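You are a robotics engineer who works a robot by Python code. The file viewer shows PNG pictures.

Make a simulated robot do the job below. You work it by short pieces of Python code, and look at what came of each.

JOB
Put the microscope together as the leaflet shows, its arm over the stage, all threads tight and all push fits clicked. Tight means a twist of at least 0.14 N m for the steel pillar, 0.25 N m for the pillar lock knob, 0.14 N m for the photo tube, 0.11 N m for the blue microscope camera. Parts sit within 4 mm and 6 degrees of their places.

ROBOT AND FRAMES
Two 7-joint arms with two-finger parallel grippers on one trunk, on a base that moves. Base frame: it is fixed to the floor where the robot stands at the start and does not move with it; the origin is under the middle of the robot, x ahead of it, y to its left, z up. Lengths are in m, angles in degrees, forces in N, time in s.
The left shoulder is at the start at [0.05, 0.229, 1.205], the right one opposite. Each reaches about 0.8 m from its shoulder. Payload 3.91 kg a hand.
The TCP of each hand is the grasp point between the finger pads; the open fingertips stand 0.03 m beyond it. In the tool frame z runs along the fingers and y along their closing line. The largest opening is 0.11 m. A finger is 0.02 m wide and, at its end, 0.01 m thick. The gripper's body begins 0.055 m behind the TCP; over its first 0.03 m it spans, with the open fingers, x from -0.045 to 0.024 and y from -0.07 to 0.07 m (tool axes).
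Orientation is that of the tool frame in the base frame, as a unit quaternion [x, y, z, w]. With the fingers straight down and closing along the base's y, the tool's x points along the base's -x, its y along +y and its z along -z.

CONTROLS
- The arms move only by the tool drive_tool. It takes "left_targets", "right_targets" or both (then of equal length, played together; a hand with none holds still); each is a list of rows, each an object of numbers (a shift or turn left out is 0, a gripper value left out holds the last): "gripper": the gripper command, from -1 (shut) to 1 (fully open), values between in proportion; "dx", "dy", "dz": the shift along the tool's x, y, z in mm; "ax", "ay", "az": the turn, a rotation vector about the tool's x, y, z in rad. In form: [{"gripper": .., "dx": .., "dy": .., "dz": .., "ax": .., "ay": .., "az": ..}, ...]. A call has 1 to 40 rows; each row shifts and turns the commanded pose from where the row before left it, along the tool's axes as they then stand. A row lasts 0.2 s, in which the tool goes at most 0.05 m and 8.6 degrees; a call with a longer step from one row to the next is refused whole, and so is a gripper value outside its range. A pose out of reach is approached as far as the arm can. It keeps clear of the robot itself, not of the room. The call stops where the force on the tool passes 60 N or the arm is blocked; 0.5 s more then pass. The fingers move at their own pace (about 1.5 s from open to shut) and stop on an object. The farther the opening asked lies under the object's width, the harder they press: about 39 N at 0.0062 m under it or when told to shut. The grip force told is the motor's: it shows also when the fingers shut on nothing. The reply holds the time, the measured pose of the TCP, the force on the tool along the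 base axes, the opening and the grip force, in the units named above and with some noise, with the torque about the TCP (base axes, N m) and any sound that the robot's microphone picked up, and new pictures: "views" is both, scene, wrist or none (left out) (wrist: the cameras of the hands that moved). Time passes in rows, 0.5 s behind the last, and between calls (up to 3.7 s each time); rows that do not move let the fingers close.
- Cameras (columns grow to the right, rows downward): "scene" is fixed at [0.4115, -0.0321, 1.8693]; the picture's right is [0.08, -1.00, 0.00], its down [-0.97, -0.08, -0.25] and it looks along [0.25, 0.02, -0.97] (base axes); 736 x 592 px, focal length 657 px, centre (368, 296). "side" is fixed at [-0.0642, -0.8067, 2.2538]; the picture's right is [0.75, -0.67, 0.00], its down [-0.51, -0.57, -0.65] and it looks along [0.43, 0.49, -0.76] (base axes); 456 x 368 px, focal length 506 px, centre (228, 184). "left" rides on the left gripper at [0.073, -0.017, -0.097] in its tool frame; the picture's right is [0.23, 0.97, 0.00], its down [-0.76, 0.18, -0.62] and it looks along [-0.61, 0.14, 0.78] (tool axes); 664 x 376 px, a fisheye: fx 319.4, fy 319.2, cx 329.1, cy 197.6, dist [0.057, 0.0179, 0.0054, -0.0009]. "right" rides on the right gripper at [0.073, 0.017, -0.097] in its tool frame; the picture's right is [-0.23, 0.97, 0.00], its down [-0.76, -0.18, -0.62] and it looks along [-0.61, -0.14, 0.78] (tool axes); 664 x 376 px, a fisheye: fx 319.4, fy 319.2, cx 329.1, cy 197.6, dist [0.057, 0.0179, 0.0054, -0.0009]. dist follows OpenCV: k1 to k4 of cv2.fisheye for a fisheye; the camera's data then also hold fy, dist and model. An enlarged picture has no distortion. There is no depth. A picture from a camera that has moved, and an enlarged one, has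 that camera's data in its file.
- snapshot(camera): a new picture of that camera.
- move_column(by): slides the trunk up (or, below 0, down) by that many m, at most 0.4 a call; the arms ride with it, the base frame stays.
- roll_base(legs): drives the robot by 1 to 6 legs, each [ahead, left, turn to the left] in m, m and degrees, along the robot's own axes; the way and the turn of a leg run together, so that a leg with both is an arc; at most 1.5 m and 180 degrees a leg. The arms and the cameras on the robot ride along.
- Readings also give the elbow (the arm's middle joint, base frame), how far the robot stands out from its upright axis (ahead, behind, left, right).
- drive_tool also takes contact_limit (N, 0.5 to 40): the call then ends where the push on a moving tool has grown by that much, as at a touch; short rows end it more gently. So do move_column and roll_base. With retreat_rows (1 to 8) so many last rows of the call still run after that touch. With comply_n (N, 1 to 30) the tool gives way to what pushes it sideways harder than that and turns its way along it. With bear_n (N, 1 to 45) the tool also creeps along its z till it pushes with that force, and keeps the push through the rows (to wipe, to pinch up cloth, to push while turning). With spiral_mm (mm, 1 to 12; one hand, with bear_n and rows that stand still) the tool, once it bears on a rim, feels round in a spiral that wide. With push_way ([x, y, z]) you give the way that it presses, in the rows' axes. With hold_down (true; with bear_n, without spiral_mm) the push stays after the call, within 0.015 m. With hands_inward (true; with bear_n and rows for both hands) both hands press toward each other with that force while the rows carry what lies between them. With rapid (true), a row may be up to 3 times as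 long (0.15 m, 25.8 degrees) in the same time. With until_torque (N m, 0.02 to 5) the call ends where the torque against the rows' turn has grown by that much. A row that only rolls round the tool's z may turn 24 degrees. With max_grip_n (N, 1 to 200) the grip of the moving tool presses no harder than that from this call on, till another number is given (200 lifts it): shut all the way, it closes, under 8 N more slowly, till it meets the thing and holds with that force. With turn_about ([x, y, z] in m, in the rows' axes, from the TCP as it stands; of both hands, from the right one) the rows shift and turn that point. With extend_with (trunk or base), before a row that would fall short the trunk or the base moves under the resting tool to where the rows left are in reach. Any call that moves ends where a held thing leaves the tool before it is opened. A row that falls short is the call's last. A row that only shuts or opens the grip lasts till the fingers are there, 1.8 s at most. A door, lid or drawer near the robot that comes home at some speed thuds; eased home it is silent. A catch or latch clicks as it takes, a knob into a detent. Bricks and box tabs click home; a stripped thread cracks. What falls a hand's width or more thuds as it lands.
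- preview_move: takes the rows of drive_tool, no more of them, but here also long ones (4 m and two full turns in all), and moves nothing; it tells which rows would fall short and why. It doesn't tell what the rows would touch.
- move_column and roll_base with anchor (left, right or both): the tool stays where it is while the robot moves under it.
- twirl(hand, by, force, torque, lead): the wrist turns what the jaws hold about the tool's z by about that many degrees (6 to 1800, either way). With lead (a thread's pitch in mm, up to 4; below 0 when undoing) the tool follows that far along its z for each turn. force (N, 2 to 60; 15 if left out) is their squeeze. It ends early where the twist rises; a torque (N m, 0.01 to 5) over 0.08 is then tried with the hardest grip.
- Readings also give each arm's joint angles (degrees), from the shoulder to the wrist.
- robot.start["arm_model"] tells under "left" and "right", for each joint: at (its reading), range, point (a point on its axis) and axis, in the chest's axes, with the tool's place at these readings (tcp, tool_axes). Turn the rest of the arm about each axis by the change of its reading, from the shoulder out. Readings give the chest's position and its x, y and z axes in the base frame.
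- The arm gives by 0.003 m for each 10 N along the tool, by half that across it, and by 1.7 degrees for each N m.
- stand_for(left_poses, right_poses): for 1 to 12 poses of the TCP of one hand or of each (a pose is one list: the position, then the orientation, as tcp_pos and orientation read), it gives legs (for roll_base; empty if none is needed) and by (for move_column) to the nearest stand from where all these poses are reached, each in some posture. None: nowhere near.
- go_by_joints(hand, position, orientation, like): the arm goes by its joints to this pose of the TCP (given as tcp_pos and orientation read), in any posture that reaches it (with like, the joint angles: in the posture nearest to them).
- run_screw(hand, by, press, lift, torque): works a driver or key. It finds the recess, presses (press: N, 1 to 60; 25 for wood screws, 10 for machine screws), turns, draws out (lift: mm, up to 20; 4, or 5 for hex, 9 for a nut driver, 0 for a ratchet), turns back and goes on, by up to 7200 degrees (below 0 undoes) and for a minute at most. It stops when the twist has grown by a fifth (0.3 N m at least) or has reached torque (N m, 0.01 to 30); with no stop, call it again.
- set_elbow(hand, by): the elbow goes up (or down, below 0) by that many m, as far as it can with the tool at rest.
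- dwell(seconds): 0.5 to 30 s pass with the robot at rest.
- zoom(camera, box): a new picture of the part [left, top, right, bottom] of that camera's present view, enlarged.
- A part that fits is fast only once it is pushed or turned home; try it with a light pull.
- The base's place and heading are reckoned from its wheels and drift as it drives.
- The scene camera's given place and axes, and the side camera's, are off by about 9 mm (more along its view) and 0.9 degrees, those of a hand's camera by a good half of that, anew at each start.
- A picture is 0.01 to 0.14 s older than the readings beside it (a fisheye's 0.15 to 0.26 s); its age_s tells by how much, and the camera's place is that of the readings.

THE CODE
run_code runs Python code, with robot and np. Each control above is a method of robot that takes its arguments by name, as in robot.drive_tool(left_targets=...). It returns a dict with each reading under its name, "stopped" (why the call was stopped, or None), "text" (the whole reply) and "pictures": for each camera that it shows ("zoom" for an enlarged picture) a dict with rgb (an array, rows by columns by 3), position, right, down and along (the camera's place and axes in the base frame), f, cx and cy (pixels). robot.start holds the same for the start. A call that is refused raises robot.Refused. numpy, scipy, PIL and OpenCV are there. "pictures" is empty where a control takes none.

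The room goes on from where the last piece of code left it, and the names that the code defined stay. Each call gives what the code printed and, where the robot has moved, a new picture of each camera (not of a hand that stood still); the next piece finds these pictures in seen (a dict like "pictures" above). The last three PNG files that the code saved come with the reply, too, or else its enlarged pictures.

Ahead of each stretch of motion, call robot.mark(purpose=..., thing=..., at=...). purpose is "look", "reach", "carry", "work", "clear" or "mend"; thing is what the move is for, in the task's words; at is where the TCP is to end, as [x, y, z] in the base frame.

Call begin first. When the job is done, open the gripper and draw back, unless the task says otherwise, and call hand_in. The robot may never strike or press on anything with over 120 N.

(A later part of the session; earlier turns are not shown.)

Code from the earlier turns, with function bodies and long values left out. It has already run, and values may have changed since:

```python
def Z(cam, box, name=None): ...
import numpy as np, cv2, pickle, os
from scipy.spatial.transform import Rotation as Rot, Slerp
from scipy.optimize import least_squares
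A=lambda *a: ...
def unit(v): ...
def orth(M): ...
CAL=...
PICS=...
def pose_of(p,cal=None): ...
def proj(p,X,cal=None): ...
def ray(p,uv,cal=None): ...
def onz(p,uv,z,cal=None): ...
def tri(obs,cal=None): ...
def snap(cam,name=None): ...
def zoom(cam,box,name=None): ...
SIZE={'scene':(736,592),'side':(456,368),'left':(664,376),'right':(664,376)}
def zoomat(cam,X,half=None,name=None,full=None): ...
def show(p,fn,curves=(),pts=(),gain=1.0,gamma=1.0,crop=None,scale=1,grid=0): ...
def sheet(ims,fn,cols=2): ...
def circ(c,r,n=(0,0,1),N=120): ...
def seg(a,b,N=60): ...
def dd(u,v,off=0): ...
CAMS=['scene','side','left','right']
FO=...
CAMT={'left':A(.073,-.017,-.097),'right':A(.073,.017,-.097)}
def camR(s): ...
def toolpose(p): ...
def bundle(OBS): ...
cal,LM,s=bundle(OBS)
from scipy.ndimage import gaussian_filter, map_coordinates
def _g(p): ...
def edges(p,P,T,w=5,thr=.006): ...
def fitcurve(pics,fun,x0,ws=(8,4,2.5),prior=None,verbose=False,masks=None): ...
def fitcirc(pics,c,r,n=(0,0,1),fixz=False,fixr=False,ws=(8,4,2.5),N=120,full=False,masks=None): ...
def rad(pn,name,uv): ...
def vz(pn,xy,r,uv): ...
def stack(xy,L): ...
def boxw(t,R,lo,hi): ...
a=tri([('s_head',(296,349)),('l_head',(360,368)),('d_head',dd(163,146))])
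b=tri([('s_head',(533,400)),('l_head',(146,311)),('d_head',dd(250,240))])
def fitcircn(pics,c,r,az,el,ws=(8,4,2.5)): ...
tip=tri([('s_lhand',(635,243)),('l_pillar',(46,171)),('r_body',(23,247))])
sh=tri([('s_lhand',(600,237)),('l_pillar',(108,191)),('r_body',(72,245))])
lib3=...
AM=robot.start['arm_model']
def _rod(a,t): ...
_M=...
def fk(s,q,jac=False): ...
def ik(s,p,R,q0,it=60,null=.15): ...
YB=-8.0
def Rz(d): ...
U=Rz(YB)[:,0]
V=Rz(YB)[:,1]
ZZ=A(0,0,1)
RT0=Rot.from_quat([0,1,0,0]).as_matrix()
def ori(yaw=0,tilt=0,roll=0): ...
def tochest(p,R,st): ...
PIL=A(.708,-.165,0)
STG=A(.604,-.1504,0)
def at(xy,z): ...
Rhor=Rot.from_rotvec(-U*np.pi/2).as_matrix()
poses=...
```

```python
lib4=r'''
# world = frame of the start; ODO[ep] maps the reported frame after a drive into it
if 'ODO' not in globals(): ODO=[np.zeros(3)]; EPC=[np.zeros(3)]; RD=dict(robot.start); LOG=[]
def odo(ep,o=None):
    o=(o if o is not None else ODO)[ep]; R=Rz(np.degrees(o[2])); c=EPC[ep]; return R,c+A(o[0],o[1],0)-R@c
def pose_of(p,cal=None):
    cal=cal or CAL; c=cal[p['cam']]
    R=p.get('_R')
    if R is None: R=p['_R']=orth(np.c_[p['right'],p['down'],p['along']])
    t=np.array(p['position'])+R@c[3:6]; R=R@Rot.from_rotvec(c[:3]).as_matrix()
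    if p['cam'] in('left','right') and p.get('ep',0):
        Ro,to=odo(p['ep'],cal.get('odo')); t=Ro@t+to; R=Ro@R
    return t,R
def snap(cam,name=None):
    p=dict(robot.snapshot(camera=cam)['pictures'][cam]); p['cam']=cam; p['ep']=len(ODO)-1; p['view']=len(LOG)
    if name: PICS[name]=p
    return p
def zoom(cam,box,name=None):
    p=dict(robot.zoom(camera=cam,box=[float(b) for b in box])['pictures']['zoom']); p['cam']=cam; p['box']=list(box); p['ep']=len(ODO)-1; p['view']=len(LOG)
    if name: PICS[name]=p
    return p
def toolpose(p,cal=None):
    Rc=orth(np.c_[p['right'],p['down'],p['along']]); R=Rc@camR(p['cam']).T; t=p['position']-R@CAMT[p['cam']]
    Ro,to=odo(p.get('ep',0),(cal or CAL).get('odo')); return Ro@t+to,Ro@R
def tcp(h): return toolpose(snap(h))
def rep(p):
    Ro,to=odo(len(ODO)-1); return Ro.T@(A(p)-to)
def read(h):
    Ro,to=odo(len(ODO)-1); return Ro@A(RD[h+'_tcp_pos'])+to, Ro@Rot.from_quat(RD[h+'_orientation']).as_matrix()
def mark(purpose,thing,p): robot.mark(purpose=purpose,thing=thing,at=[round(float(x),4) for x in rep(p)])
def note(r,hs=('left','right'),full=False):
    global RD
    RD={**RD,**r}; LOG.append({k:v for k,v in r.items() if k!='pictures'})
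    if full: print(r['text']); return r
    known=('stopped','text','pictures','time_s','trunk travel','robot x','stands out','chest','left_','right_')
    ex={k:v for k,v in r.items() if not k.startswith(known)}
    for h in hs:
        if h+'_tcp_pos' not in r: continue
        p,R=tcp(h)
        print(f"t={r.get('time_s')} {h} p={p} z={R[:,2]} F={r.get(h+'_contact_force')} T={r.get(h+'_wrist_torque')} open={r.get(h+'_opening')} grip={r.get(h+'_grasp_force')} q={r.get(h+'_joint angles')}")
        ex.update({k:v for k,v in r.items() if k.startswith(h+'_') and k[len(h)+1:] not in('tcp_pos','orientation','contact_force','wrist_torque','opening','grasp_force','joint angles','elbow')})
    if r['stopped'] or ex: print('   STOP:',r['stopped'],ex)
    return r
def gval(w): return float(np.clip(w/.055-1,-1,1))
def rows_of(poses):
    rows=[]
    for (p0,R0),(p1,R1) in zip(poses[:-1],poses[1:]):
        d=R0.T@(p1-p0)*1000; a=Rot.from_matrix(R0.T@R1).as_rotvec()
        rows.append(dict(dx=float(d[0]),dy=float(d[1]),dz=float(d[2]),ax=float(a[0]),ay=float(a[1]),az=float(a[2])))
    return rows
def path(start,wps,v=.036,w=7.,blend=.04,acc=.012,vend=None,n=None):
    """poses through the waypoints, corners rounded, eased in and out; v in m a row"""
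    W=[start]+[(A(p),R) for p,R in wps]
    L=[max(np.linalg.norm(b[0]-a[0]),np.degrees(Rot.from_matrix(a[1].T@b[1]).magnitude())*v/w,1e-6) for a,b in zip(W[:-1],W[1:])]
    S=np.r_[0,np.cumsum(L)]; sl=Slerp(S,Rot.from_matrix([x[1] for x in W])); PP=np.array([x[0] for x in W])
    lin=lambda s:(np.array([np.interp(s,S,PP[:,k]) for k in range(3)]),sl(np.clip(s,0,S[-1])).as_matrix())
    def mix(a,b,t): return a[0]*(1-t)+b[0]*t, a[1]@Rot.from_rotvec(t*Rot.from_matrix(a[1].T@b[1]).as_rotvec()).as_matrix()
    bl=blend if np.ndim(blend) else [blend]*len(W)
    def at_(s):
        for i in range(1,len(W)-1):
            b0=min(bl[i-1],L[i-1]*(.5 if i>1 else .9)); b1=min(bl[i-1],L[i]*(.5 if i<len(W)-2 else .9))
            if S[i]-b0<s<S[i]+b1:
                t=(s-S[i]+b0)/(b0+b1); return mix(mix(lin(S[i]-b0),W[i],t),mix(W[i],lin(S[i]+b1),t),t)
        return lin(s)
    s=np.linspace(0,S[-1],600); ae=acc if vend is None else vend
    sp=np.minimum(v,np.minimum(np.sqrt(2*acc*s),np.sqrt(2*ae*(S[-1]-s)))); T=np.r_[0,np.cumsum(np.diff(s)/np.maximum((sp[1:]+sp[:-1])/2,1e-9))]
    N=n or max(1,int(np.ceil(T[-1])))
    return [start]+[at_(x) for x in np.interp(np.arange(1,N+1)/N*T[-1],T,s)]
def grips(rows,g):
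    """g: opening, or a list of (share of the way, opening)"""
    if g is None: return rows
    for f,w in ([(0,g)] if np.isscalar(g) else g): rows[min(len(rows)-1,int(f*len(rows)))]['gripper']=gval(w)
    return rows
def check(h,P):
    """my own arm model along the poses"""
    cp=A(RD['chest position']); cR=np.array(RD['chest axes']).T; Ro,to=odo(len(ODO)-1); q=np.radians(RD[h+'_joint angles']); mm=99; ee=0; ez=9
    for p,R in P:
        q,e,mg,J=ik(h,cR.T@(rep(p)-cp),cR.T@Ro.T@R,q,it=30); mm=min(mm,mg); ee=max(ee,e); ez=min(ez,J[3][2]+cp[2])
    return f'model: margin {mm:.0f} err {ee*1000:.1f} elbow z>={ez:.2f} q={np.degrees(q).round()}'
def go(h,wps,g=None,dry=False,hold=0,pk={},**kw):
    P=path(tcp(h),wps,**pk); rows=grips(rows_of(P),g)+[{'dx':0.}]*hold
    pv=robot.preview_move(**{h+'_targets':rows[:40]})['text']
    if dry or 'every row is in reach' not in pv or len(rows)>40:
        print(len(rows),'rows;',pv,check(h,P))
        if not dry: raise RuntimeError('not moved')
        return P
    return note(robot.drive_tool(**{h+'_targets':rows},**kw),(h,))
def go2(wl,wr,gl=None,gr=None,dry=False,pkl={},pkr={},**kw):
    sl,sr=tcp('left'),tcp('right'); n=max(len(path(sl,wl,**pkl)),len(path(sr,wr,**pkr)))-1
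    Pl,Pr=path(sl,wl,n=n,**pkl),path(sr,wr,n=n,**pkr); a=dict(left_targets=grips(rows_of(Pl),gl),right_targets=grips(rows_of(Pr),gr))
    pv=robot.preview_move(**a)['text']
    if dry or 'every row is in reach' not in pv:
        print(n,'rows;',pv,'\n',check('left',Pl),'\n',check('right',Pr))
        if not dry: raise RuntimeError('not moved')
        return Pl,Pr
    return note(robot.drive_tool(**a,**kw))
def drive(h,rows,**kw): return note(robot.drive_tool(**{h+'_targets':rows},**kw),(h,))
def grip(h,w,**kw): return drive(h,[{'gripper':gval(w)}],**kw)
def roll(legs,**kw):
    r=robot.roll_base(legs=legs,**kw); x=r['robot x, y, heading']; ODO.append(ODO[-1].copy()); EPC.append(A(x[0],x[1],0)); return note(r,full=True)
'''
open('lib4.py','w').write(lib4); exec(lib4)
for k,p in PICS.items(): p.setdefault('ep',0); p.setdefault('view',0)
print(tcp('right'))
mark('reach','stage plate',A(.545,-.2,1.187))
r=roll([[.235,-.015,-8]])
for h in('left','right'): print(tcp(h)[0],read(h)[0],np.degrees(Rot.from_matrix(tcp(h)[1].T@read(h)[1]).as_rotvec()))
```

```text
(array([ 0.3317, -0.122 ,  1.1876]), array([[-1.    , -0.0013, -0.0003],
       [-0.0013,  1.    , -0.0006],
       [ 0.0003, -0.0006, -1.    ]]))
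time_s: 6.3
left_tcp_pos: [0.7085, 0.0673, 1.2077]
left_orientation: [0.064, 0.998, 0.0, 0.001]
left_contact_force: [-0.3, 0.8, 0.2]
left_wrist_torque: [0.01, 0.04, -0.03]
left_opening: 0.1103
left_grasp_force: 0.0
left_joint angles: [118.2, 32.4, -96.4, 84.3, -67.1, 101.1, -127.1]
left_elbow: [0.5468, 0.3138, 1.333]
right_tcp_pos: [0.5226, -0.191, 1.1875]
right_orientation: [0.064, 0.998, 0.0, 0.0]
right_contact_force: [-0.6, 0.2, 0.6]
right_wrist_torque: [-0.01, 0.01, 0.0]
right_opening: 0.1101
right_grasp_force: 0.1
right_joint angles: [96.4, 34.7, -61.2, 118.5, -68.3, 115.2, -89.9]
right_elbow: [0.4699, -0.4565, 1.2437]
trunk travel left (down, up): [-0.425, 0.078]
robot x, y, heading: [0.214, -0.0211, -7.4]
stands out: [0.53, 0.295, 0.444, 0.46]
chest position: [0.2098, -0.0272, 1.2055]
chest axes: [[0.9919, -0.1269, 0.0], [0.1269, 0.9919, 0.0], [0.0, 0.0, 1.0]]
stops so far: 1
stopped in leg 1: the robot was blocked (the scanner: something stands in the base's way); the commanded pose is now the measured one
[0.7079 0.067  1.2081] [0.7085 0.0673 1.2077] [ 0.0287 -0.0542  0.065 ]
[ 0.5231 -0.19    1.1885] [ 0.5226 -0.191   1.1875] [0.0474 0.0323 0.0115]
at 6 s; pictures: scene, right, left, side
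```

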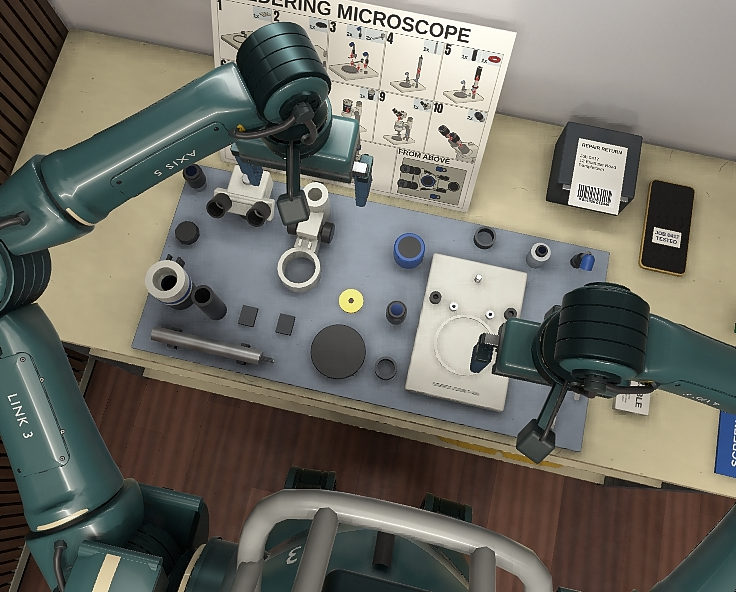

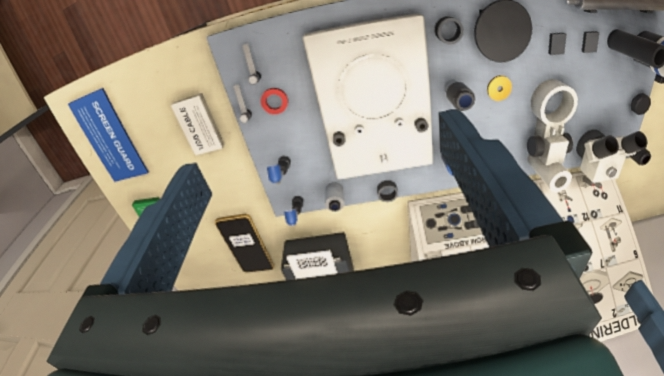

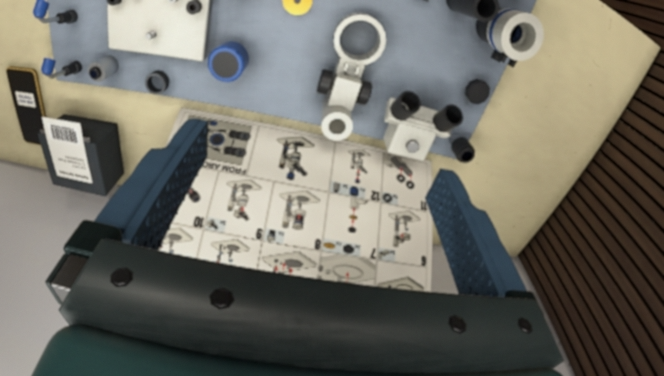

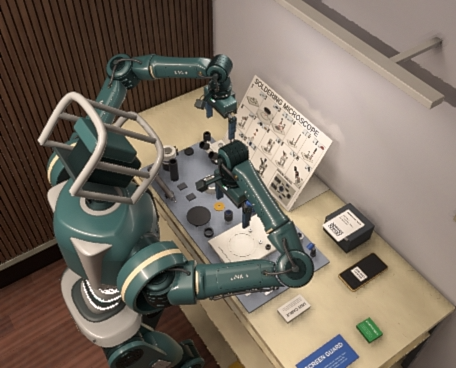

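```python
lib5=r'''
# still rims: name -> dict(c, rs, n); OB: observations (picture data without pixels, name, uv, sigma)
def slim(p): return {k:v for k,v in p.items() if k not in('rgb','_g')}
def fitrim(p,c,rs,n=(0,0,1),ws=(10,5,2.5),N=90):
    c=A(c); n=unit(n); a=unit(np.cross(n,[0,1,0]) if abs(n[1])<.9 else np.cross(n,[1,0,0])); b=np.cross(n,a)
    def fun(x):
        Ps=[circ(c+a*x[0]+b*x[1],r,n,N) for r in rs]; return np.concatenate(Ps),np.concatenate([np.roll(P,-1,0) for P in Ps])
    x,med,k,E=fitcurve([p],fun,[0,0],ws,lambda x:x/.05)
    i,e,nn=E[0]; cc=c+a*x[0]+b*x[1]
    if len(i)<5: return cc,0,9
    P,_=fun(x); rr=((proj(p,P[i])-e)*nn).sum(1); good=np.abs(rr)<1.2
    return cc,good.sum()/(N*len(rs)),med
def finger_free(p,X,w):
    """False where the hand's own parts may hide X"""
    t,R=toolpose(p); c=R.T@(pose_of(p)[0]-t); x=R.T@(A(X)-t); Q=c+np.linspace(0,1,400)[:,None]*(x-c)
    body=(Q[:,0]<.026)&(Q[:,0]>-.047)&(np.abs(Q[:,1])<.072)&(Q[:,2]<-.053)
    fin=(np.abs(Q[:,0])<.012)&(np.abs(Q[:,1])>w/2-.001)&(np.abs(Q[:,1])<w/2+.017)&(Q[:,2]<.031)
    return not(body.any() or fin.any())
def observe(cam,names=None,ws=(10,5,2.5),minq=.62,keep=True,verbose=True,maxd=.55):
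    full=snap(cam); W,H=SIZE[cam]; out={}
    for nm in (names or RIM):
        L=RIM[nm]
        if L.get('gone'): continue
        c=L['c']; t,R=pose_of(full); d=c-t
        if d@R[:,2]<.02: continue
        if cam in('left','right'):
            if np.linalg.norm(d)>maxd or not finger_free(full,c,RD[cam+'_opening']): continue
        if -unit(d)@unit(L.get('n',ZZ))<.35: continue
        uv=proj(full,circ(c,max(L['rs']),L.get('n',ZZ),24)); u0=proj(full,c)
        if not(8<u0[0]<W-8 and 8<u0[1]<H-8): continue
        half=min(H/2-1,max(W/12,.62*np.ptp(uv,axis=0).max()))
        p=zoomat(cam,c,half,full=full); cc,q,med=fitrim(p,c,L['rs'],L.get('n',ZZ),ws)
        out[nm]=(p,cc,q,med)
        if q>=minq and keep:
            OB[:]=[o for o in OB if not(o[1]==nm and o[0]['cam']==cam and o[0].get('view')==p['view'])]
            OB.append((slim(p),nm,proj(p,cc),.5/q**2))
    if verbose: print(cam,' '.join(f"{n}({(cc-RIM[n]['c'])[0]*1000:.1f},{(cc-RIM[n]['c'])[1]*1000:.1f};{q:.2f}){'' if q>=minq else 'x'}" for n,(p,cc,q,m) in out.items()))
    return out
def rebundle(verbose=True,vs=(.00025,.0006)):
    from scipy.sparse import lil_matrix
    names=[n for n in RIM if any(o[1]==n for o in OB)]; ne=len(ODO)-1; I={n:i for i,n in enumerate(names)}
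    views=sorted({(o[0]['cam'],o[0]['view']) for o in OB if o[0]['cam'] in('left','right')}); VI={v:i for i,v in enumerate(views)}
    k0=26+3*ne; k1=k0+3*len(names)
    def un(x):
        cal={c:x[6*i:6*i+6] for i,c in enumerate(CAMS)}; cal['odo']=[np.zeros(3)]+list(x[26:k0].reshape(-1,3)); return cal,x[24:26],x[k0:k1].reshape(-1,3),x[k1:].reshape(-1,6)
    G={}
    for o in OB: G.setdefault((o[0]['cam'],o[0]['view']),[]).append(o)
    GG=[]
    for key,L in G.items():
        p=L[0][0]; xy=[]
        for o in L:
            q=o[0]; xy.append([(o[2][0]-q['cx'])/q['f'],(o[2][1]-q['cy'])/q['f'],q['f']/o[3]])
        GG.append((key,p,np.array([I[o[1]] for o in L]),np.array(xy)))
    def res(x):
        cal,fg,X,DV=un(x); r=[]
        for key,p,ii,xy in GG:
            t,R=pose_of(p,cal)
            if key in VI: d=DV[VI[key]]; t=t+d[:3]; R=R@Rot.from_rotvec(d[3:]).as_matrix()
            Y=(X[ii]-t)@R; r.append(((Y[:,:2]/Y[:,2:]-xy[:,:2])*xy[:,2:]*(Y[:,2:]/np.linalg.norm(Y,axis=1)[:,None])).ravel())
        for c in CAMS:
            k=1 if c in('scene','side') else .6
            r+=[cal[c][:3]/np.radians(.55*k),cal[c][3:]/(A(.005,.005,.010)*k)]
        for o in cal['odo'][1:]: r.append(o/A(.02,.02,.03))
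        r.append((DV/np.r_[[vs[0]]*3,[vs[1]]*3]).ravel())
        r.append([(X[I[a]][2]-X[I[b]][2])/.00015 for a,b in LEVEL if a in I and b in I])
        for s in FO:
            for n,uv,sx,sy in FO[s]:
                t,R=toolpose(PICS[n],cal); r.append((proj(PICS[n],t+R@A(sx*fg[0],sy*.055,fg[1]),cal)-uv)/4)
        r.append([(fg[0]-.0097)/.0005,(fg[1]-.03)/.001])
        r.append([(X[I[n]][2]-z)/sg for n,z,sg in ZFIX])
        return np.concatenate(r)
    x0=np.r_[np.concatenate([CAL[c] for c in CAMS]),.0095,.03,np.ravel(ODO[1:]),np.ravel([RIM[n]['c'] for n in names]),np.zeros(6*len(views))]
    s=least_squares(res,x0,x_scale=1e-3,loss='soft_l1',max_nfev=25); cal,fg,X,DV=un(s.x)
    ODO[:]=cal.pop('odo'); CAL.update(cal); mv=X-np.array([RIM[n]['c'] for n in names])
    for n,P in zip(names,X): RIM[n]['c']=P.copy()
    C=np.sqrt(np.diag(np.linalg.inv(s.jac.T@s.jac)))
    if verbose:
        print('cost',round(s.cost,1),'n',len(OB),'rms',np.sqrt(np.mean(s.fun[:2*len(OB)]**2)).round(2),'finger',fg,'mean shift mm',mv.mean(0)*1000)
        for i,c in enumerate(CAMS): print(' ',c,np.degrees(CAL[c][:3]).round(2),(CAL[c][3:]*1000).round(2),'+-',(C[6*i+3:6*i+6]*1000).round(2))
        print('  odo',[(o*A(1000,1000,57.3)).round(2) for o in ODO[1:]],'view errs mm',np.abs(DV[:,:3]).max()*1000,'deg',np.degrees(np.abs(DV[:,3:]).max()),'sd of points',(C[k0:k0+3]*1000).round(2))
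    return s
'''
open('lib5.py','w').write(lib5); exec(lib5)
RS={'stud':[.004],'sockLL':[.00415,.0089],'sockLR':[.00415,.0089],'sockCL':[.0027,.006],'sockCR':[.0027,.006],'washer':[.00433,.0189],'epA':[.0089,.012],'epB':[.0089,.012],'cupA':[.01325,.017],'cupB':[.01325,.017],'red':[.0114,.019],'clip1':[.005],'clip2':[.005],'armT':[.01105,.02],'armR':[.02605,.0328],'hstud':[.008],'body':[.0181,.029],'sleeve':[.01135,.016],'ptube':[.006],'cam':[.0185,.0225]}
LM['cupB']=A(.7834,-.175,.873); LM['cam']=A(.7433,-.0557,.9033); LM['stud']=A(.7079,-.1649,.8934); LM['hstud']=A(.824,.2006,.932); LM['clip1']=A(.5376,-.2925,.8788)
print(fitcirc(['s_cam','d_plate'],LM['cam'],.0182),fitcirc(['s_cam','d_plate'],LM['cam'],.0222,ws=(4,2.5)))
print(fitcirc(['s_lamps','l_base','l_lamp1'],LM['ptube'],.006,ws=(4,2.5)),fitcirc(['s_lamps','l_base','l_lamp1','d_lamp'],LM['ptube']-A(0,0,.008),.015))
RIM={n:dict(c=LM[n].copy(),rs=rs) for n,rs in RS.items()}
snap('right','right1'); snap('left','left1')
for n,pn,uv in [('washer','right1',(500,88)),('red','right1',(274,100)),('washer','left1',(297,1)),('armT','left1',(337,126)),('armR','left1',(360,40))]: print(n,proj(PICS[pn],LM[n]),uv)
```

```text
(array([ 0.7435, -0.0556,  0.9029]), np.float64(0.01789), 0.15, 244) (array([ 0.7434, -0.0556,  0.9029]), np.float64(0.02195), 0.13, 237)
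(array([ 0.7556, -0.2572,  0.904 ]), np.float64(0.00592), 0.19, 337) (array([ 0.7556, -0.2572,  0.8959]), np.float64(0.01494), 0.26, 380)
washer [500.9542  86.5274] (500, 88)
red [275.2057 100.3551] (274, 100)
washer [299.3848  -0.7728] (297, 1)
armT [339.5554 125.4456] (337, 126)
armR [362.2306  39.3962] (360, 40)
at 6 s; pictures: none, as the robot has not moved
```

```python
RIM['cam']=dict(c=A(.7434,-.0556,.9029),rs=[.0179,.022]); RIM['ptube']=dict(c=A(.7556,-.2572,.904),rs=[.0059]); RIM['ptubeS']=dict(c=A(.7556,-.2572,.8959),rs=[.015])
n45=unit(-U+ZZ); RIM['tubeL']=dict(c=A(.7668,.24,.9368),rs=[.0117,.0149],n=n45); RIM['tubeR']=dict(c=A(.7582,.1785,.9368),rs=[.0117,.0149],n=n45)
LEVEL=[('sockLL','sockLR'),('sockCL','sockCR'),('epA','epB'),('clip1','clip2'),('cupA','cupB'),('tubeL','tubeR')]; ZFIX=[]
OB=[]
for pn in ['s_baseB','s_clips','s_lamps','s_plate','s_cam','s_arm','s_head','s_body','r_base','r_clips','r_plate','r_body','l_base','l_plate','l_arm','l_head','l_body','l_clips','l_lamps','d_base','d_clips','d_plate','d_body','d_head']:
    p=PICS[pn]; H,W=p['rgb'].shape[:2]; got=[]
    for nm,L in RIM.items():
        uv=proj(p,circ(L['c'],max(L['rs']),L.get('n',ZZ),24))
        if uv.min()<2 or uv[:,0].max()>W-2 or uv[:,1].max()>H-2: continue
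        if any(o[1]==nm and o[0]['cam']==p['cam'] for o in OB): continue
        cc,q,med=fitrim(p,L['c'],L['rs'],L.get('n',ZZ),ws=(4,2.5))
        if q>.62: OB.append((slim(p),nm,proj(p,cc),.5/q**2))
        got.append(f"{nm}:{q:.2f}")
    print(pn,got)
o=observe('right',ws=(16,10,5,2.5)); o=observe('left',ws=(16,10,5,2.5))
s=rebundle()
```

```text
s_baseB ['stud:1.00', 'sockLL:0.91', 'sockLR:0.87', 'sockCL:1.00', 'sockCR:1.00']
s_clips ['red:1.00', 'clip1:1.00', 'clip2:1.00']
s_lamps ['ptube:1.00', 'ptubeS:1.00']
s_plate ['washer:1.00', 'epA:1.00', 'cupA:0.97']
s_cam ['cupB:0.97', 'cam:1.00']
s_arm ['armT:1.00', 'armR:0.95', 'tubeR:0.92']
s_head ['epB:0.84', 'hstud:1.00', 'tubeL:0.97']
s_body ['body:0.96', 'sleeve:0.98']
r_base ['stud:0.87', 'sockLL:0.95', 'sockLR:0.96', 'sockCL:0.98', 'sockCR:0.98', 'cupB:0.20']
r_clips ['red:1.00', 'clip1:0.98', 'clip2:0.97']
r_plate ['washer:1.00', 'epA:0.90', 'cupA:0.96']
r_body ['body:0.99', 'sleeve:0.94']
l_base ['stud:0.82', 'sockLL:0.94', 'sockLR:0.96', 'sockCL:0.98', 'sockCR:0.87', 'ptube:0.62', 'ptubeS:0.76']
l_plate ['washer:1.00', 'epA:0.96', 'cupA:0.98']
l_arm ['armT:1.00', 'armR:0.94', 'tubeR:0.87']
l_head ['epB:0.88', 'hstud:0.79', 'tubeL:0.92']
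l_body ['body:1.00', 'sleeve:0.97']
l_clips ['red:1.00', 'clip1:0.70', 'clip2:0.81']
l_lamps ['cupB:0.87']
d_base ['stud:0.86', 'sockLL:0.96', 'sockLR:0.93', 'sockCL:0.92', 'sockCR:0.98', 'epA:0.86', 'cupB:0.97']
d_clips ['red:0.98', 'clip1:1.00', 'clip2:1.00']
d_plate ['washer:1.00', 'armR:0.97', 'cam:0.87']
d_body ['epB:0.63', 'hstud:0.77', 'body:0.89', 'sleeve:0.94', 'tubeL:0.73', 'tubeR:0.80']
d_head ['armT:1.00']
right stud(2.5,-2.7;0.94) sockLL(3.0,-2.2;0.97) sockLR(2.4,-2.5;0.97) sockCL(-0.5,-0.5;0.44)x sockCR(-0.1,-0.3;0.37)x washer(3.3,-1.6;1.00) epA(0.2,-0.3;0.34)x cupA(-1.3,-3.0;0.30)x cupB(-1.4,-2.7;0.30)x red(1.8,-2.4;1.00) clip1(1.7,-2.4;1.00) clip2(1.9,-2.8;1.00) armR(4.0,-1.2;0.96) ptube(4.2,-3.8;0.32)x ptubeS(2.1,-3.3;0.93)
left stud(1.8,-3.0;0.83) epB(3.0,1.5;0.38)x cupB(-0.0,0.6;0.29)x armT(2.4,-2.6;1.00) armR(2.1,-2.3;0.90) hstud(2.7,-2.3;0.64) body(1.9,-1.4;0.98) ptube(1.7,-3.2;0.87) cam(2.0,-3.0;0.92) ptubeS(1.6,-3.1;0.86) tubeL(0.4,-0.4;0.29)x tubeR(0.5,0.1;0.23)x
cost 14.3 n 95 rms 0.2 finger [0.0094 0.0294] mean shift mm [-0.1324 -0.0932  2.1369]
  scene [ 0.51 -0.4  -0.56] [-6.4   7.51 12.48] +- [1.94 2.18 1.61]
  side [ 0.3   0.53 -0.  ] [ 0.65  0.23 13.72] +- [3.13 3.37 3.35]
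  left [-0.    0.38 -0.07] [ 0.78 -3.5  -0.8 ] +- [0.3  0.79 1.02]
  right [ 0.1   0.13 -0.37] [ 5.91 -1.46  6.39] +- [0.31 0.8  1.  ]
  odo [array([-2.27,  1.18,  0.19])] view errs mm 0.1453529449244109 deg 0.04123414010213698 sd of points [1.04 0.79 1.59]
at 6 s; pictures: 116_zoom.png, 117_zoom.png, 118_zoom.png
```

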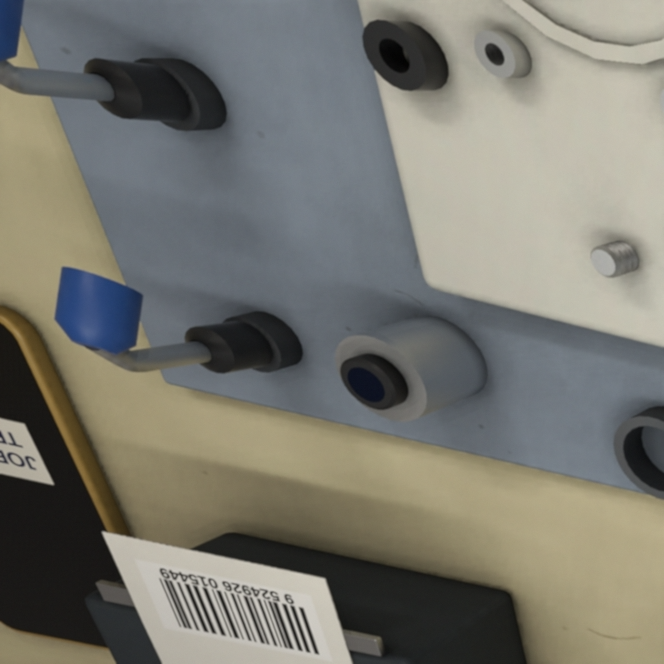

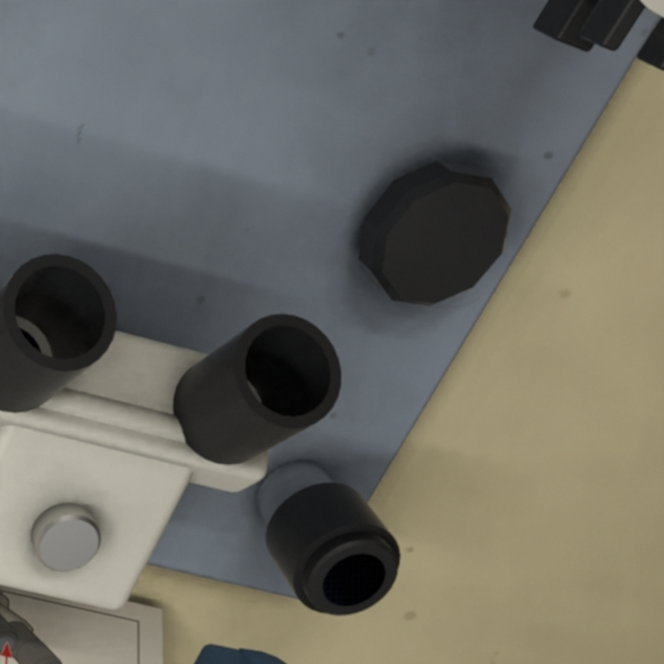

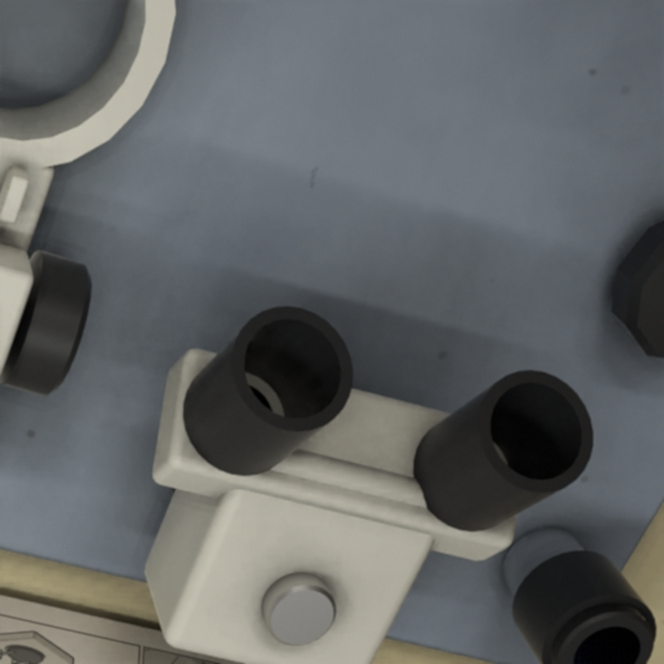

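```python
o=observe('right',ws=(5,2.5)); o=observe('left',ws=(5,2.5)); s=rebundle()
for n,L in RIM.items(): print(n,L['c'])
DZ=RIM['red']['c'][2]-.8626; print('dz',DZ)
zoomat('right',A(.579,.04,.87),70,'r1_plate'); zoomat('right',A(.604,-.15,.88),62,'r1_rim')
print('plate',fitcirc(['s_plate','l_plate','r1_plate','d_plate'],A(.579,.0397,.8697+DZ),.042,ws=(6,4,2.5)))
print('plate',fitcirc(['s_plate','l_plate','r1_plate','d_plate'],A(.579,.0397,.8692+DZ),.041,ws=(3,2)))
for r_ in (.0467,.0425): print('rim',fitcirc(['s_baseF','r_base','l_base','d_base','r1_rim'],A(.604,-.1504,.8802+DZ),r_,ws=(4,2.5)))
show('r1_plate','z1.png',gamma=.7); show('r1_rim','z2.png')
```

```text
right stud(0.3,-0.1;1.00) sockLL(0.4,-0.0;0.97) sockLR(0.2,-0.1;0.98) sockCL(0.5,0.0;1.00) sockCR(0.3,-0.1;1.00) washer(0.5,0.2;1.00) epA(0.5,0.1;0.90) cupA(0.4,0.2;0.98) cupB(0.6,-0.1;0.99) red(0.2,-0.0;1.00) clip1(0.2,0.0;1.00) clip2(0.2,-0.0;1.00) armR(0.7,0.2;0.95) ptube(0.4,-0.1;1.00) ptubeS(0.3,-0.2;0.93)
left stud(-0.0,-0.1;0.86) epB(-0.2,0.2;0.85) cupB(-0.1,-0.3;0.98) armT(-0.2,-0.0;1.00) armR(-0.1,-0.1;0.94) hstud(-0.0,0.2;0.72) body(-0.1,-0.0;0.92) ptube(0.1,0.1;0.88) cam(-0.0,-0.0;0.89) ptubeS(-0.1,-0.0;0.87) tubeL(-0.1,0.2;0.93) tubeR(-0.1,0.1;0.97)
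cost 15.3 n 105 rms 0.2 finger [0.0094 0.0294] mean shift mm [ 0.0423 -0.0862 -0.2298]
  scene [ 0.48 -0.4  -0.55] [-6.35  7.   12.27] +- [1.8  1.95 1.58]
  side [0.31 0.53 0.01] [ 0.92  0.71 13.42] +- [3.05 3.33 3.19]
  left [ 0.01  0.38 -0.06] [ 0.78 -3.46 -0.75] +- [0.29 0.79 1.02]
  right [ 0.13  0.11 -0.37] [ 5.97 -1.37  6.36] +- [0.3  0.79 1.  ]
  odo [array([-2.15,  1.18,  0.19])] view errs mm 0.19232578230192982 deg 0.050116481347301525 sd of points [1.   0.76 1.54]
stud [ 0.7082 -0.1648  0.895 ]
sockLL [ 0.6726 -0.1014  0.8905]
sockLR [ 0.6567 -0.2162  0.8905]
sockCL [ 0.6606 -0.13    0.8886]
sockCR [ 0.6529 -0.1854  0.8886]
washer [0.6621 0.0277 0.8627]
epA [ 0.6411 -0.0436  0.9149]
epB [0.8354 0.294  0.9149]
cupA [ 0.5605 -0.0349  0.8748]
cupB [ 0.7831 -0.175   0.8749]
red [ 0.5813 -0.284   0.8648]
clip1 [ 0.5382 -0.2925  0.8809]
clip2 [ 0.5836 -0.3291  0.881 ]
armT [0.8048 0.0942 0.9342]
armR [0.7016 0.1118 0.8889]
hstud [0.8232 0.2002 0.9336]
body [0.6498 0.2952 0.9435]
sleeve [0.6289 0.2358 0.9485]
ptube [ 0.7561 -0.2572  0.9055]
cam [ 0.7432 -0.0556  0.9051]
ptubeS [ 0.7561 -0.2573  0.8972]
tubeL [0.766  0.2394 0.9385]
tubeR [0.7575 0.1782 0.9385]
dz 0.0021829650967314373
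plate (array([0.5796, 0.0395, 0.872 ]), np.float64(0.04129), 0.78, 440)
plate (array([0.5795, 0.0396, 0.8721]), np.float64(0.04124), 0.55, 433)
rim (array([ 0.6044, -0.1504,  0.8816]), np.float64(0.04657), 0.49, 588)
rim (array([ 0.6044, -0.1504,  0.8816]), np.float64(0.04222), 0.37, 603)
at 6 s; pictures: z1.png, z2.png
```

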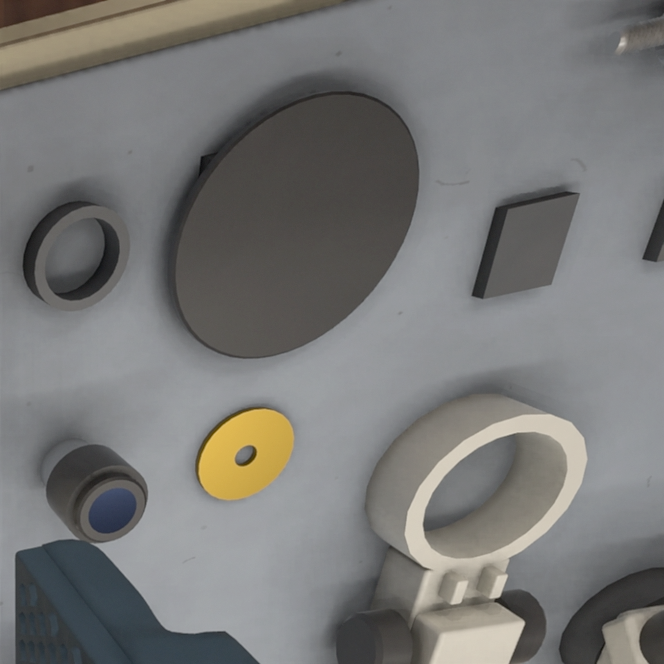

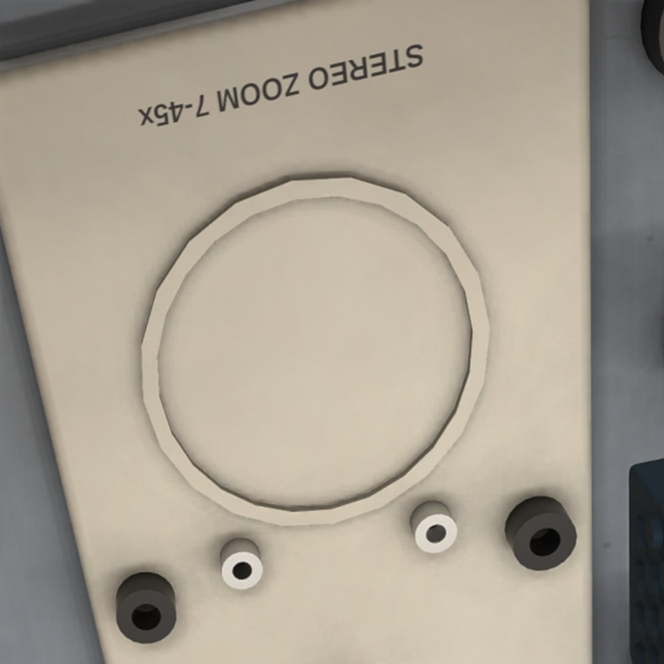

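```python
RIM['plate']=dict(c=A(.5795,.0396,.872),rs=[.0412]); RIM['rim']=dict(c=A(.6044,-.1504,.8816),rs=[.0423,.0466])
PL=RIM['plate']['c']
mark('reach','stage plate',at(PL,.897))
r=go('right',[(at(PL,1.0)-.02*V,ori(27)),(at(PL,.945),ori(30))],g=[(.2,.1)],pk=dict(blend=.06))
print(r['chest position'], tcp('right')[0]-at(PL,.945), np.degrees(Rot.from_matrix(tcp('right')[1]@ori(30).T).as_rotvec()))
o=observe('right',ws=(14,8,4,2.5))
show(snap('right'),'z1.png',scale=1.5)
```

```text
t=9.3 right p=[0.5794 0.0398 0.9441] z=[ 0.0035 -0.0034 -1.    ] F=[-0.2, -0.7, -0.5] T=[0.03, 0.01, -0.01] open=0.1 grip=0.0 q=[84.3, -4.0, -96.9, 88.6, -95.8, 83.6, -116.0]
   STOP: None {"right joints allow a turn about the tool's z of": [290.0, -50.0], 'stops so far': 1}
[0.21, -0.0265, 1.2036] [-0.0001  0.0002 -0.0009] [-0.1963 -0.1993  0.1707]
right stud(-1.4,4.6;0.58)x sockLL(0.3,-0.7;0.21)x sockCL(-1.0,1.1;0.27)x sockCR(-1.2,2.0;0.32)x washer(-1.3,1.9;0.81) cupA(-0.4,2.1;0.33)x cupB(-1.1,0.2;0.26)x plate(-1.5,0.3;0.53)x rim(-0.5,3.5;0.47)x
at 9 s; pictures: scene, right, side, z1.png
```

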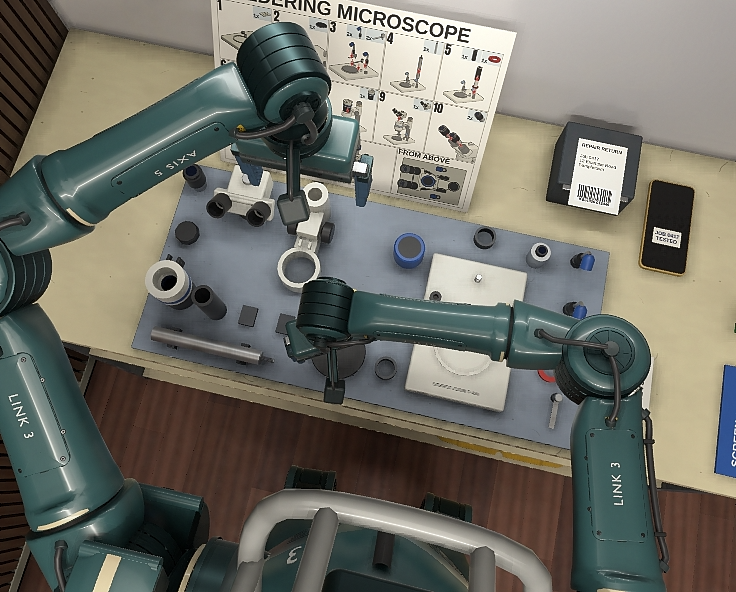

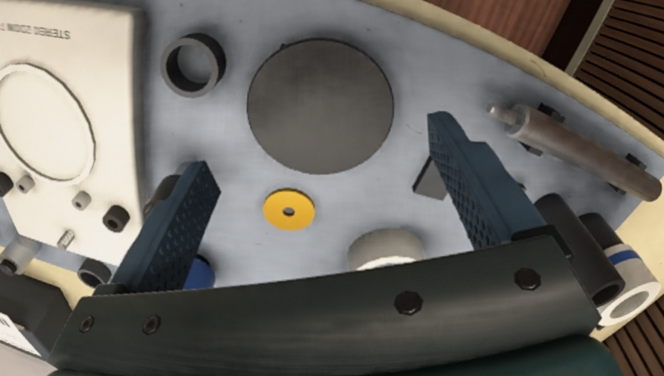

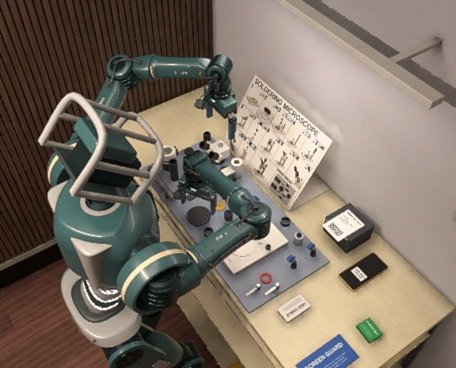

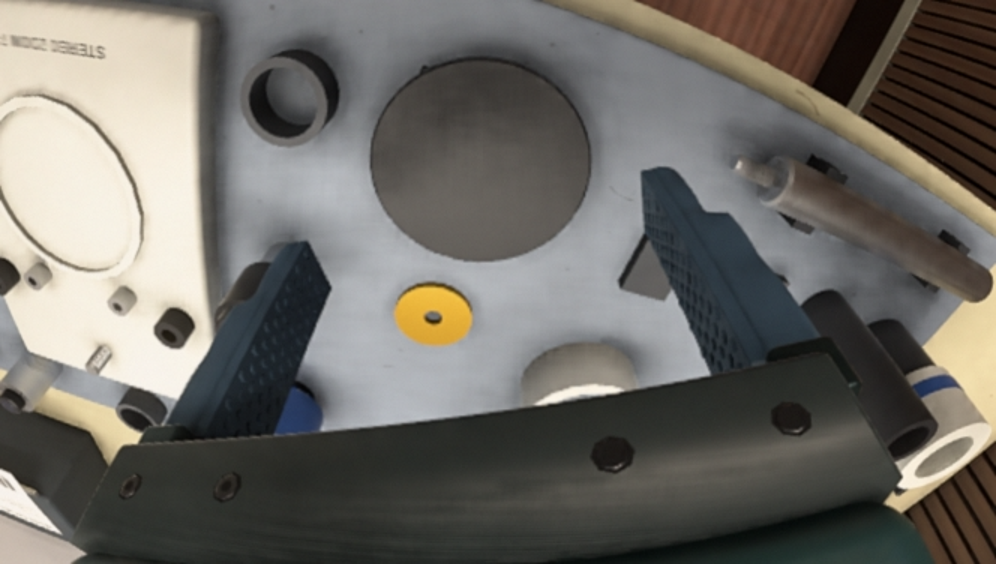

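```python
lib6=r'''
def coarse(p,c,rs,n=(0,0,1),rng=.007,N=60):
    c=A(c); n=unit(n); a=unit(np.cross(n,[0,1,0]) if abs(n[1])<.9 else np.cross(n,[1,0,0])); b=np.cross(n,a)
    g=np.stack([gaussian_filter(_g(p)[...,k],1.2) for k in range(3)],-1); gy,gx=np.gradient(g,axis=(0,1))
    Ps=[circ(c,r,n,N) for r in rs]; P=np.concatenate(Ps); T=np.concatenate([np.roll(q,-1,0) for q in Ps])
    t=proj(p,T)-proj(p,P); t/=np.linalg.norm(t,axis=1)[:,None]; nn=np.c_[-t[:,1],t[:,0]]
    st=max(.00012,2.0*np.linalg.norm(c-pose_of(p)[0])/p['f']/1.0); s=np.arange(-rng,rng+1e-9,st); D=np.array([a*x+b*y for x in s for y in s])
    uv=proj(p,(P[None]+D[:,None]).reshape(-1,3)).reshape(len(D),-1,2); H,W=g.shape[:2]
    ok=(uv[...,0]>0)&(uv[...,0]<W-1)&(uv[...,1]>0)&(uv[...,1]<H-1); u=np.clip(uv[...,0].round().astype(int),0,W-1); v=np.clip(uv[...,1].round().astype(int),0,H-1)
    S=np.linalg.norm(gx[v,u]*nn[None,:,0,None]+gy[v,u]*nn[None,:,1,None],axis=-1); S=(np.sqrt(np.minimum(S,.02))*ok).mean(1)
    return c+D[S.argmax()]
_fitrim0=globals().get('_fitrim0',fitrim)
def fitrim(p,c,rs,n=(0,0,1),ws=(5,2.5),N=90):
    if ws[0]>=6: c=coarse(p,c,rs,n,rng=ws[0]*.0005); ws=(5,3.5,2.5)
    return _fitrim0(p,c,rs,n,ws,N)
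_note0=globals().get('_note0',note)
def note(r,hs=('left','right'),full=False):
    keep={k:v for k,v in r.items() if 'allow a turn' not in k and k!='stops so far'}
    _note0(keep,hs,full)
    for h in('left','right'):
        if h+'_tcp_pos' in r:
            p,R=tcp(h); DEL[h].append(R.T@(read(h)[0]-p))
    return r
if 'DEL' not in globals(): DEL={'left':[],'right':[]}
'''
open('lib6.py','w').write(lib6); exec(lib6)
o=observe('right',ws=(14,),minq=.5)
print(read('right')[0]-tcp('right')[0])
sheet([show(o[n][0],None,[circ(RIM[n]['c'],r) for r in RIM[n]['rs']]+[circ(o[n][1],r) for r in RIM[n]['rs']],scale=.7,gamma=.7) for n in ['washer','cupA','plate','sockLL','rim','stud']],'z1.png',3)
```

```text
right stud(-1.2,5.0;0.84) sockLL(-1.3,3.9;0.94) sockCL(-1.1,4.3;0.97) sockCR(-0.7,5.3;0.93) washer(-1.3,1.9;0.81) cupA(-0.5,2.2;0.31)x cupB(-0.3,4.4;0.77) plate(-1.5,1.1;0.50) rim(-3.6,6.3;0.29)x
[-0.001   0.0001 -0.0006]
at 9 s; pictures: z1.png
```

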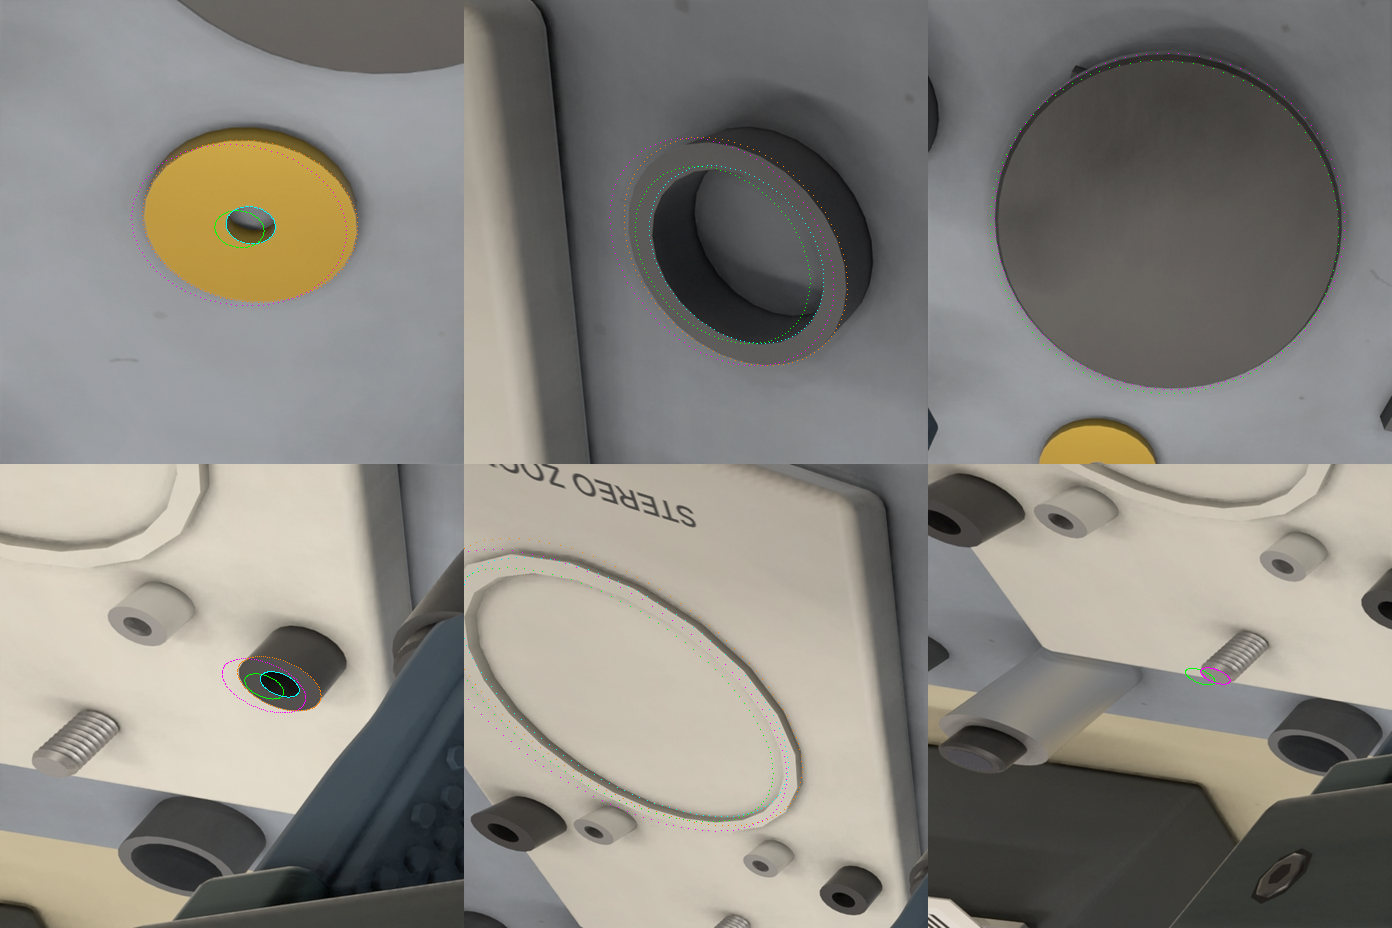

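```python
OB[:]=[o_ for o_ in OB if o_[1]!='plate']
z0=RIM['sockLL']['c'].copy()
s=rebundle()
for n in('plate','rim'): RIM[n]['c']=RIM[n]['c']+(RIM['sockLL']['c']-z0)
o=observe('right',ws=(8,),minq=.6); s=rebundle()
print({n:RIM[n]['c'] for n in('washer','sockLL','stud','cupA','red')})
print(s.fun[-18:])
```

```text
cost 30.7 n 111 rms 0.35 finger [0.0094 0.0294] mean shift mm [ 2.0538 -0.8414 -2.4265]
  scene [ 0.53 -0.35 -0.47] [-6.41  6.73  9.42] +- [1.79 1.88 1.49]
  side [0.32 0.61 0.05] [0.18 1.65 5.5 ] +- [2.98 3.41 2.68]
  left [-0.06  0.36 -0.01] [ 0.94 -3.59 -0.45] +- [0.32 0.78 1.04]
  right [ 0.16 -0.01 -0.26] [ 6.08 -1.35  6.  ] +- [0.29 0.78 1.05]
  odo [array([-1.23,  0.6 ,  0.14])] view errs mm 0.45489306824500064 deg 0.14595883124216932 sd of points [0.94 0.69 1.39]
right stud(0.7,1.0;0.90) sockLL(0.2,1.0;0.92) sockCL(0.2,1.0;0.98) sockCR(0.5,1.2;1.00) washer(-0.1,0.9;0.54)x cupA(-0.1,0.6;0.79) cupB(1.8,0.6;0.78) plate(-0.8,0.9;0.76) rim(-0.1,0.9;0.67)
<string>:76: RuntimeWarning: invalid value encountered in sqrt
cost 32.0 n 114 rms 0.33 finger [0.0094 0.0294] mean shift mm [-0.308   0.6443  0.151 ]
  scene [ 0.52 -0.38 -0.48] [-6.19  6.6   9.6 ] +- [1.78 1.89 1.48]
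  side [0.34 0.59 0.05] [0.76 1.97 5.94] +- [2.98 3.45 2.63]
  left [-0.05  0.39 -0.01] [ 0.84 -3.57 -0.5 ] +- [0.31 0.78 1.03]
  right [ 0.19  0.01 -0.26] [ 6.03 -1.27  6.07] +- [0.28 0.78 1.04]
  odo [array([-1.18,  0.77,  0.13])] view errs mm 0.45083008020419063 deg 0.1595233155520075 sd of points [0.93 0.65 1.37]
{'washer': array([0.6639, 0.0274, 0.8601]), 'sockLL': array([ 0.6744, -0.1023,  0.888 ]), 'stud': array([ 0.7101, -0.1662,  0.8925]), 'cupA': array([ 0.5616, -0.0353,  0.8724]), 'red': array([ 0.5823, -0.2859,  0.8619])}
[-0.6969 -1.2096 -0.8096  0.0636  0.3807 -0.2482 -0.0258 -0.3516  1.1661  0.4237  1.2583 -0.0484 -0.111   0.4852 -0.0603  0.3046 -0.5257 -0.5841]
at 9 s; pictures: 188_zoom.png, 189_zoom.png, 190_zoom.png
```

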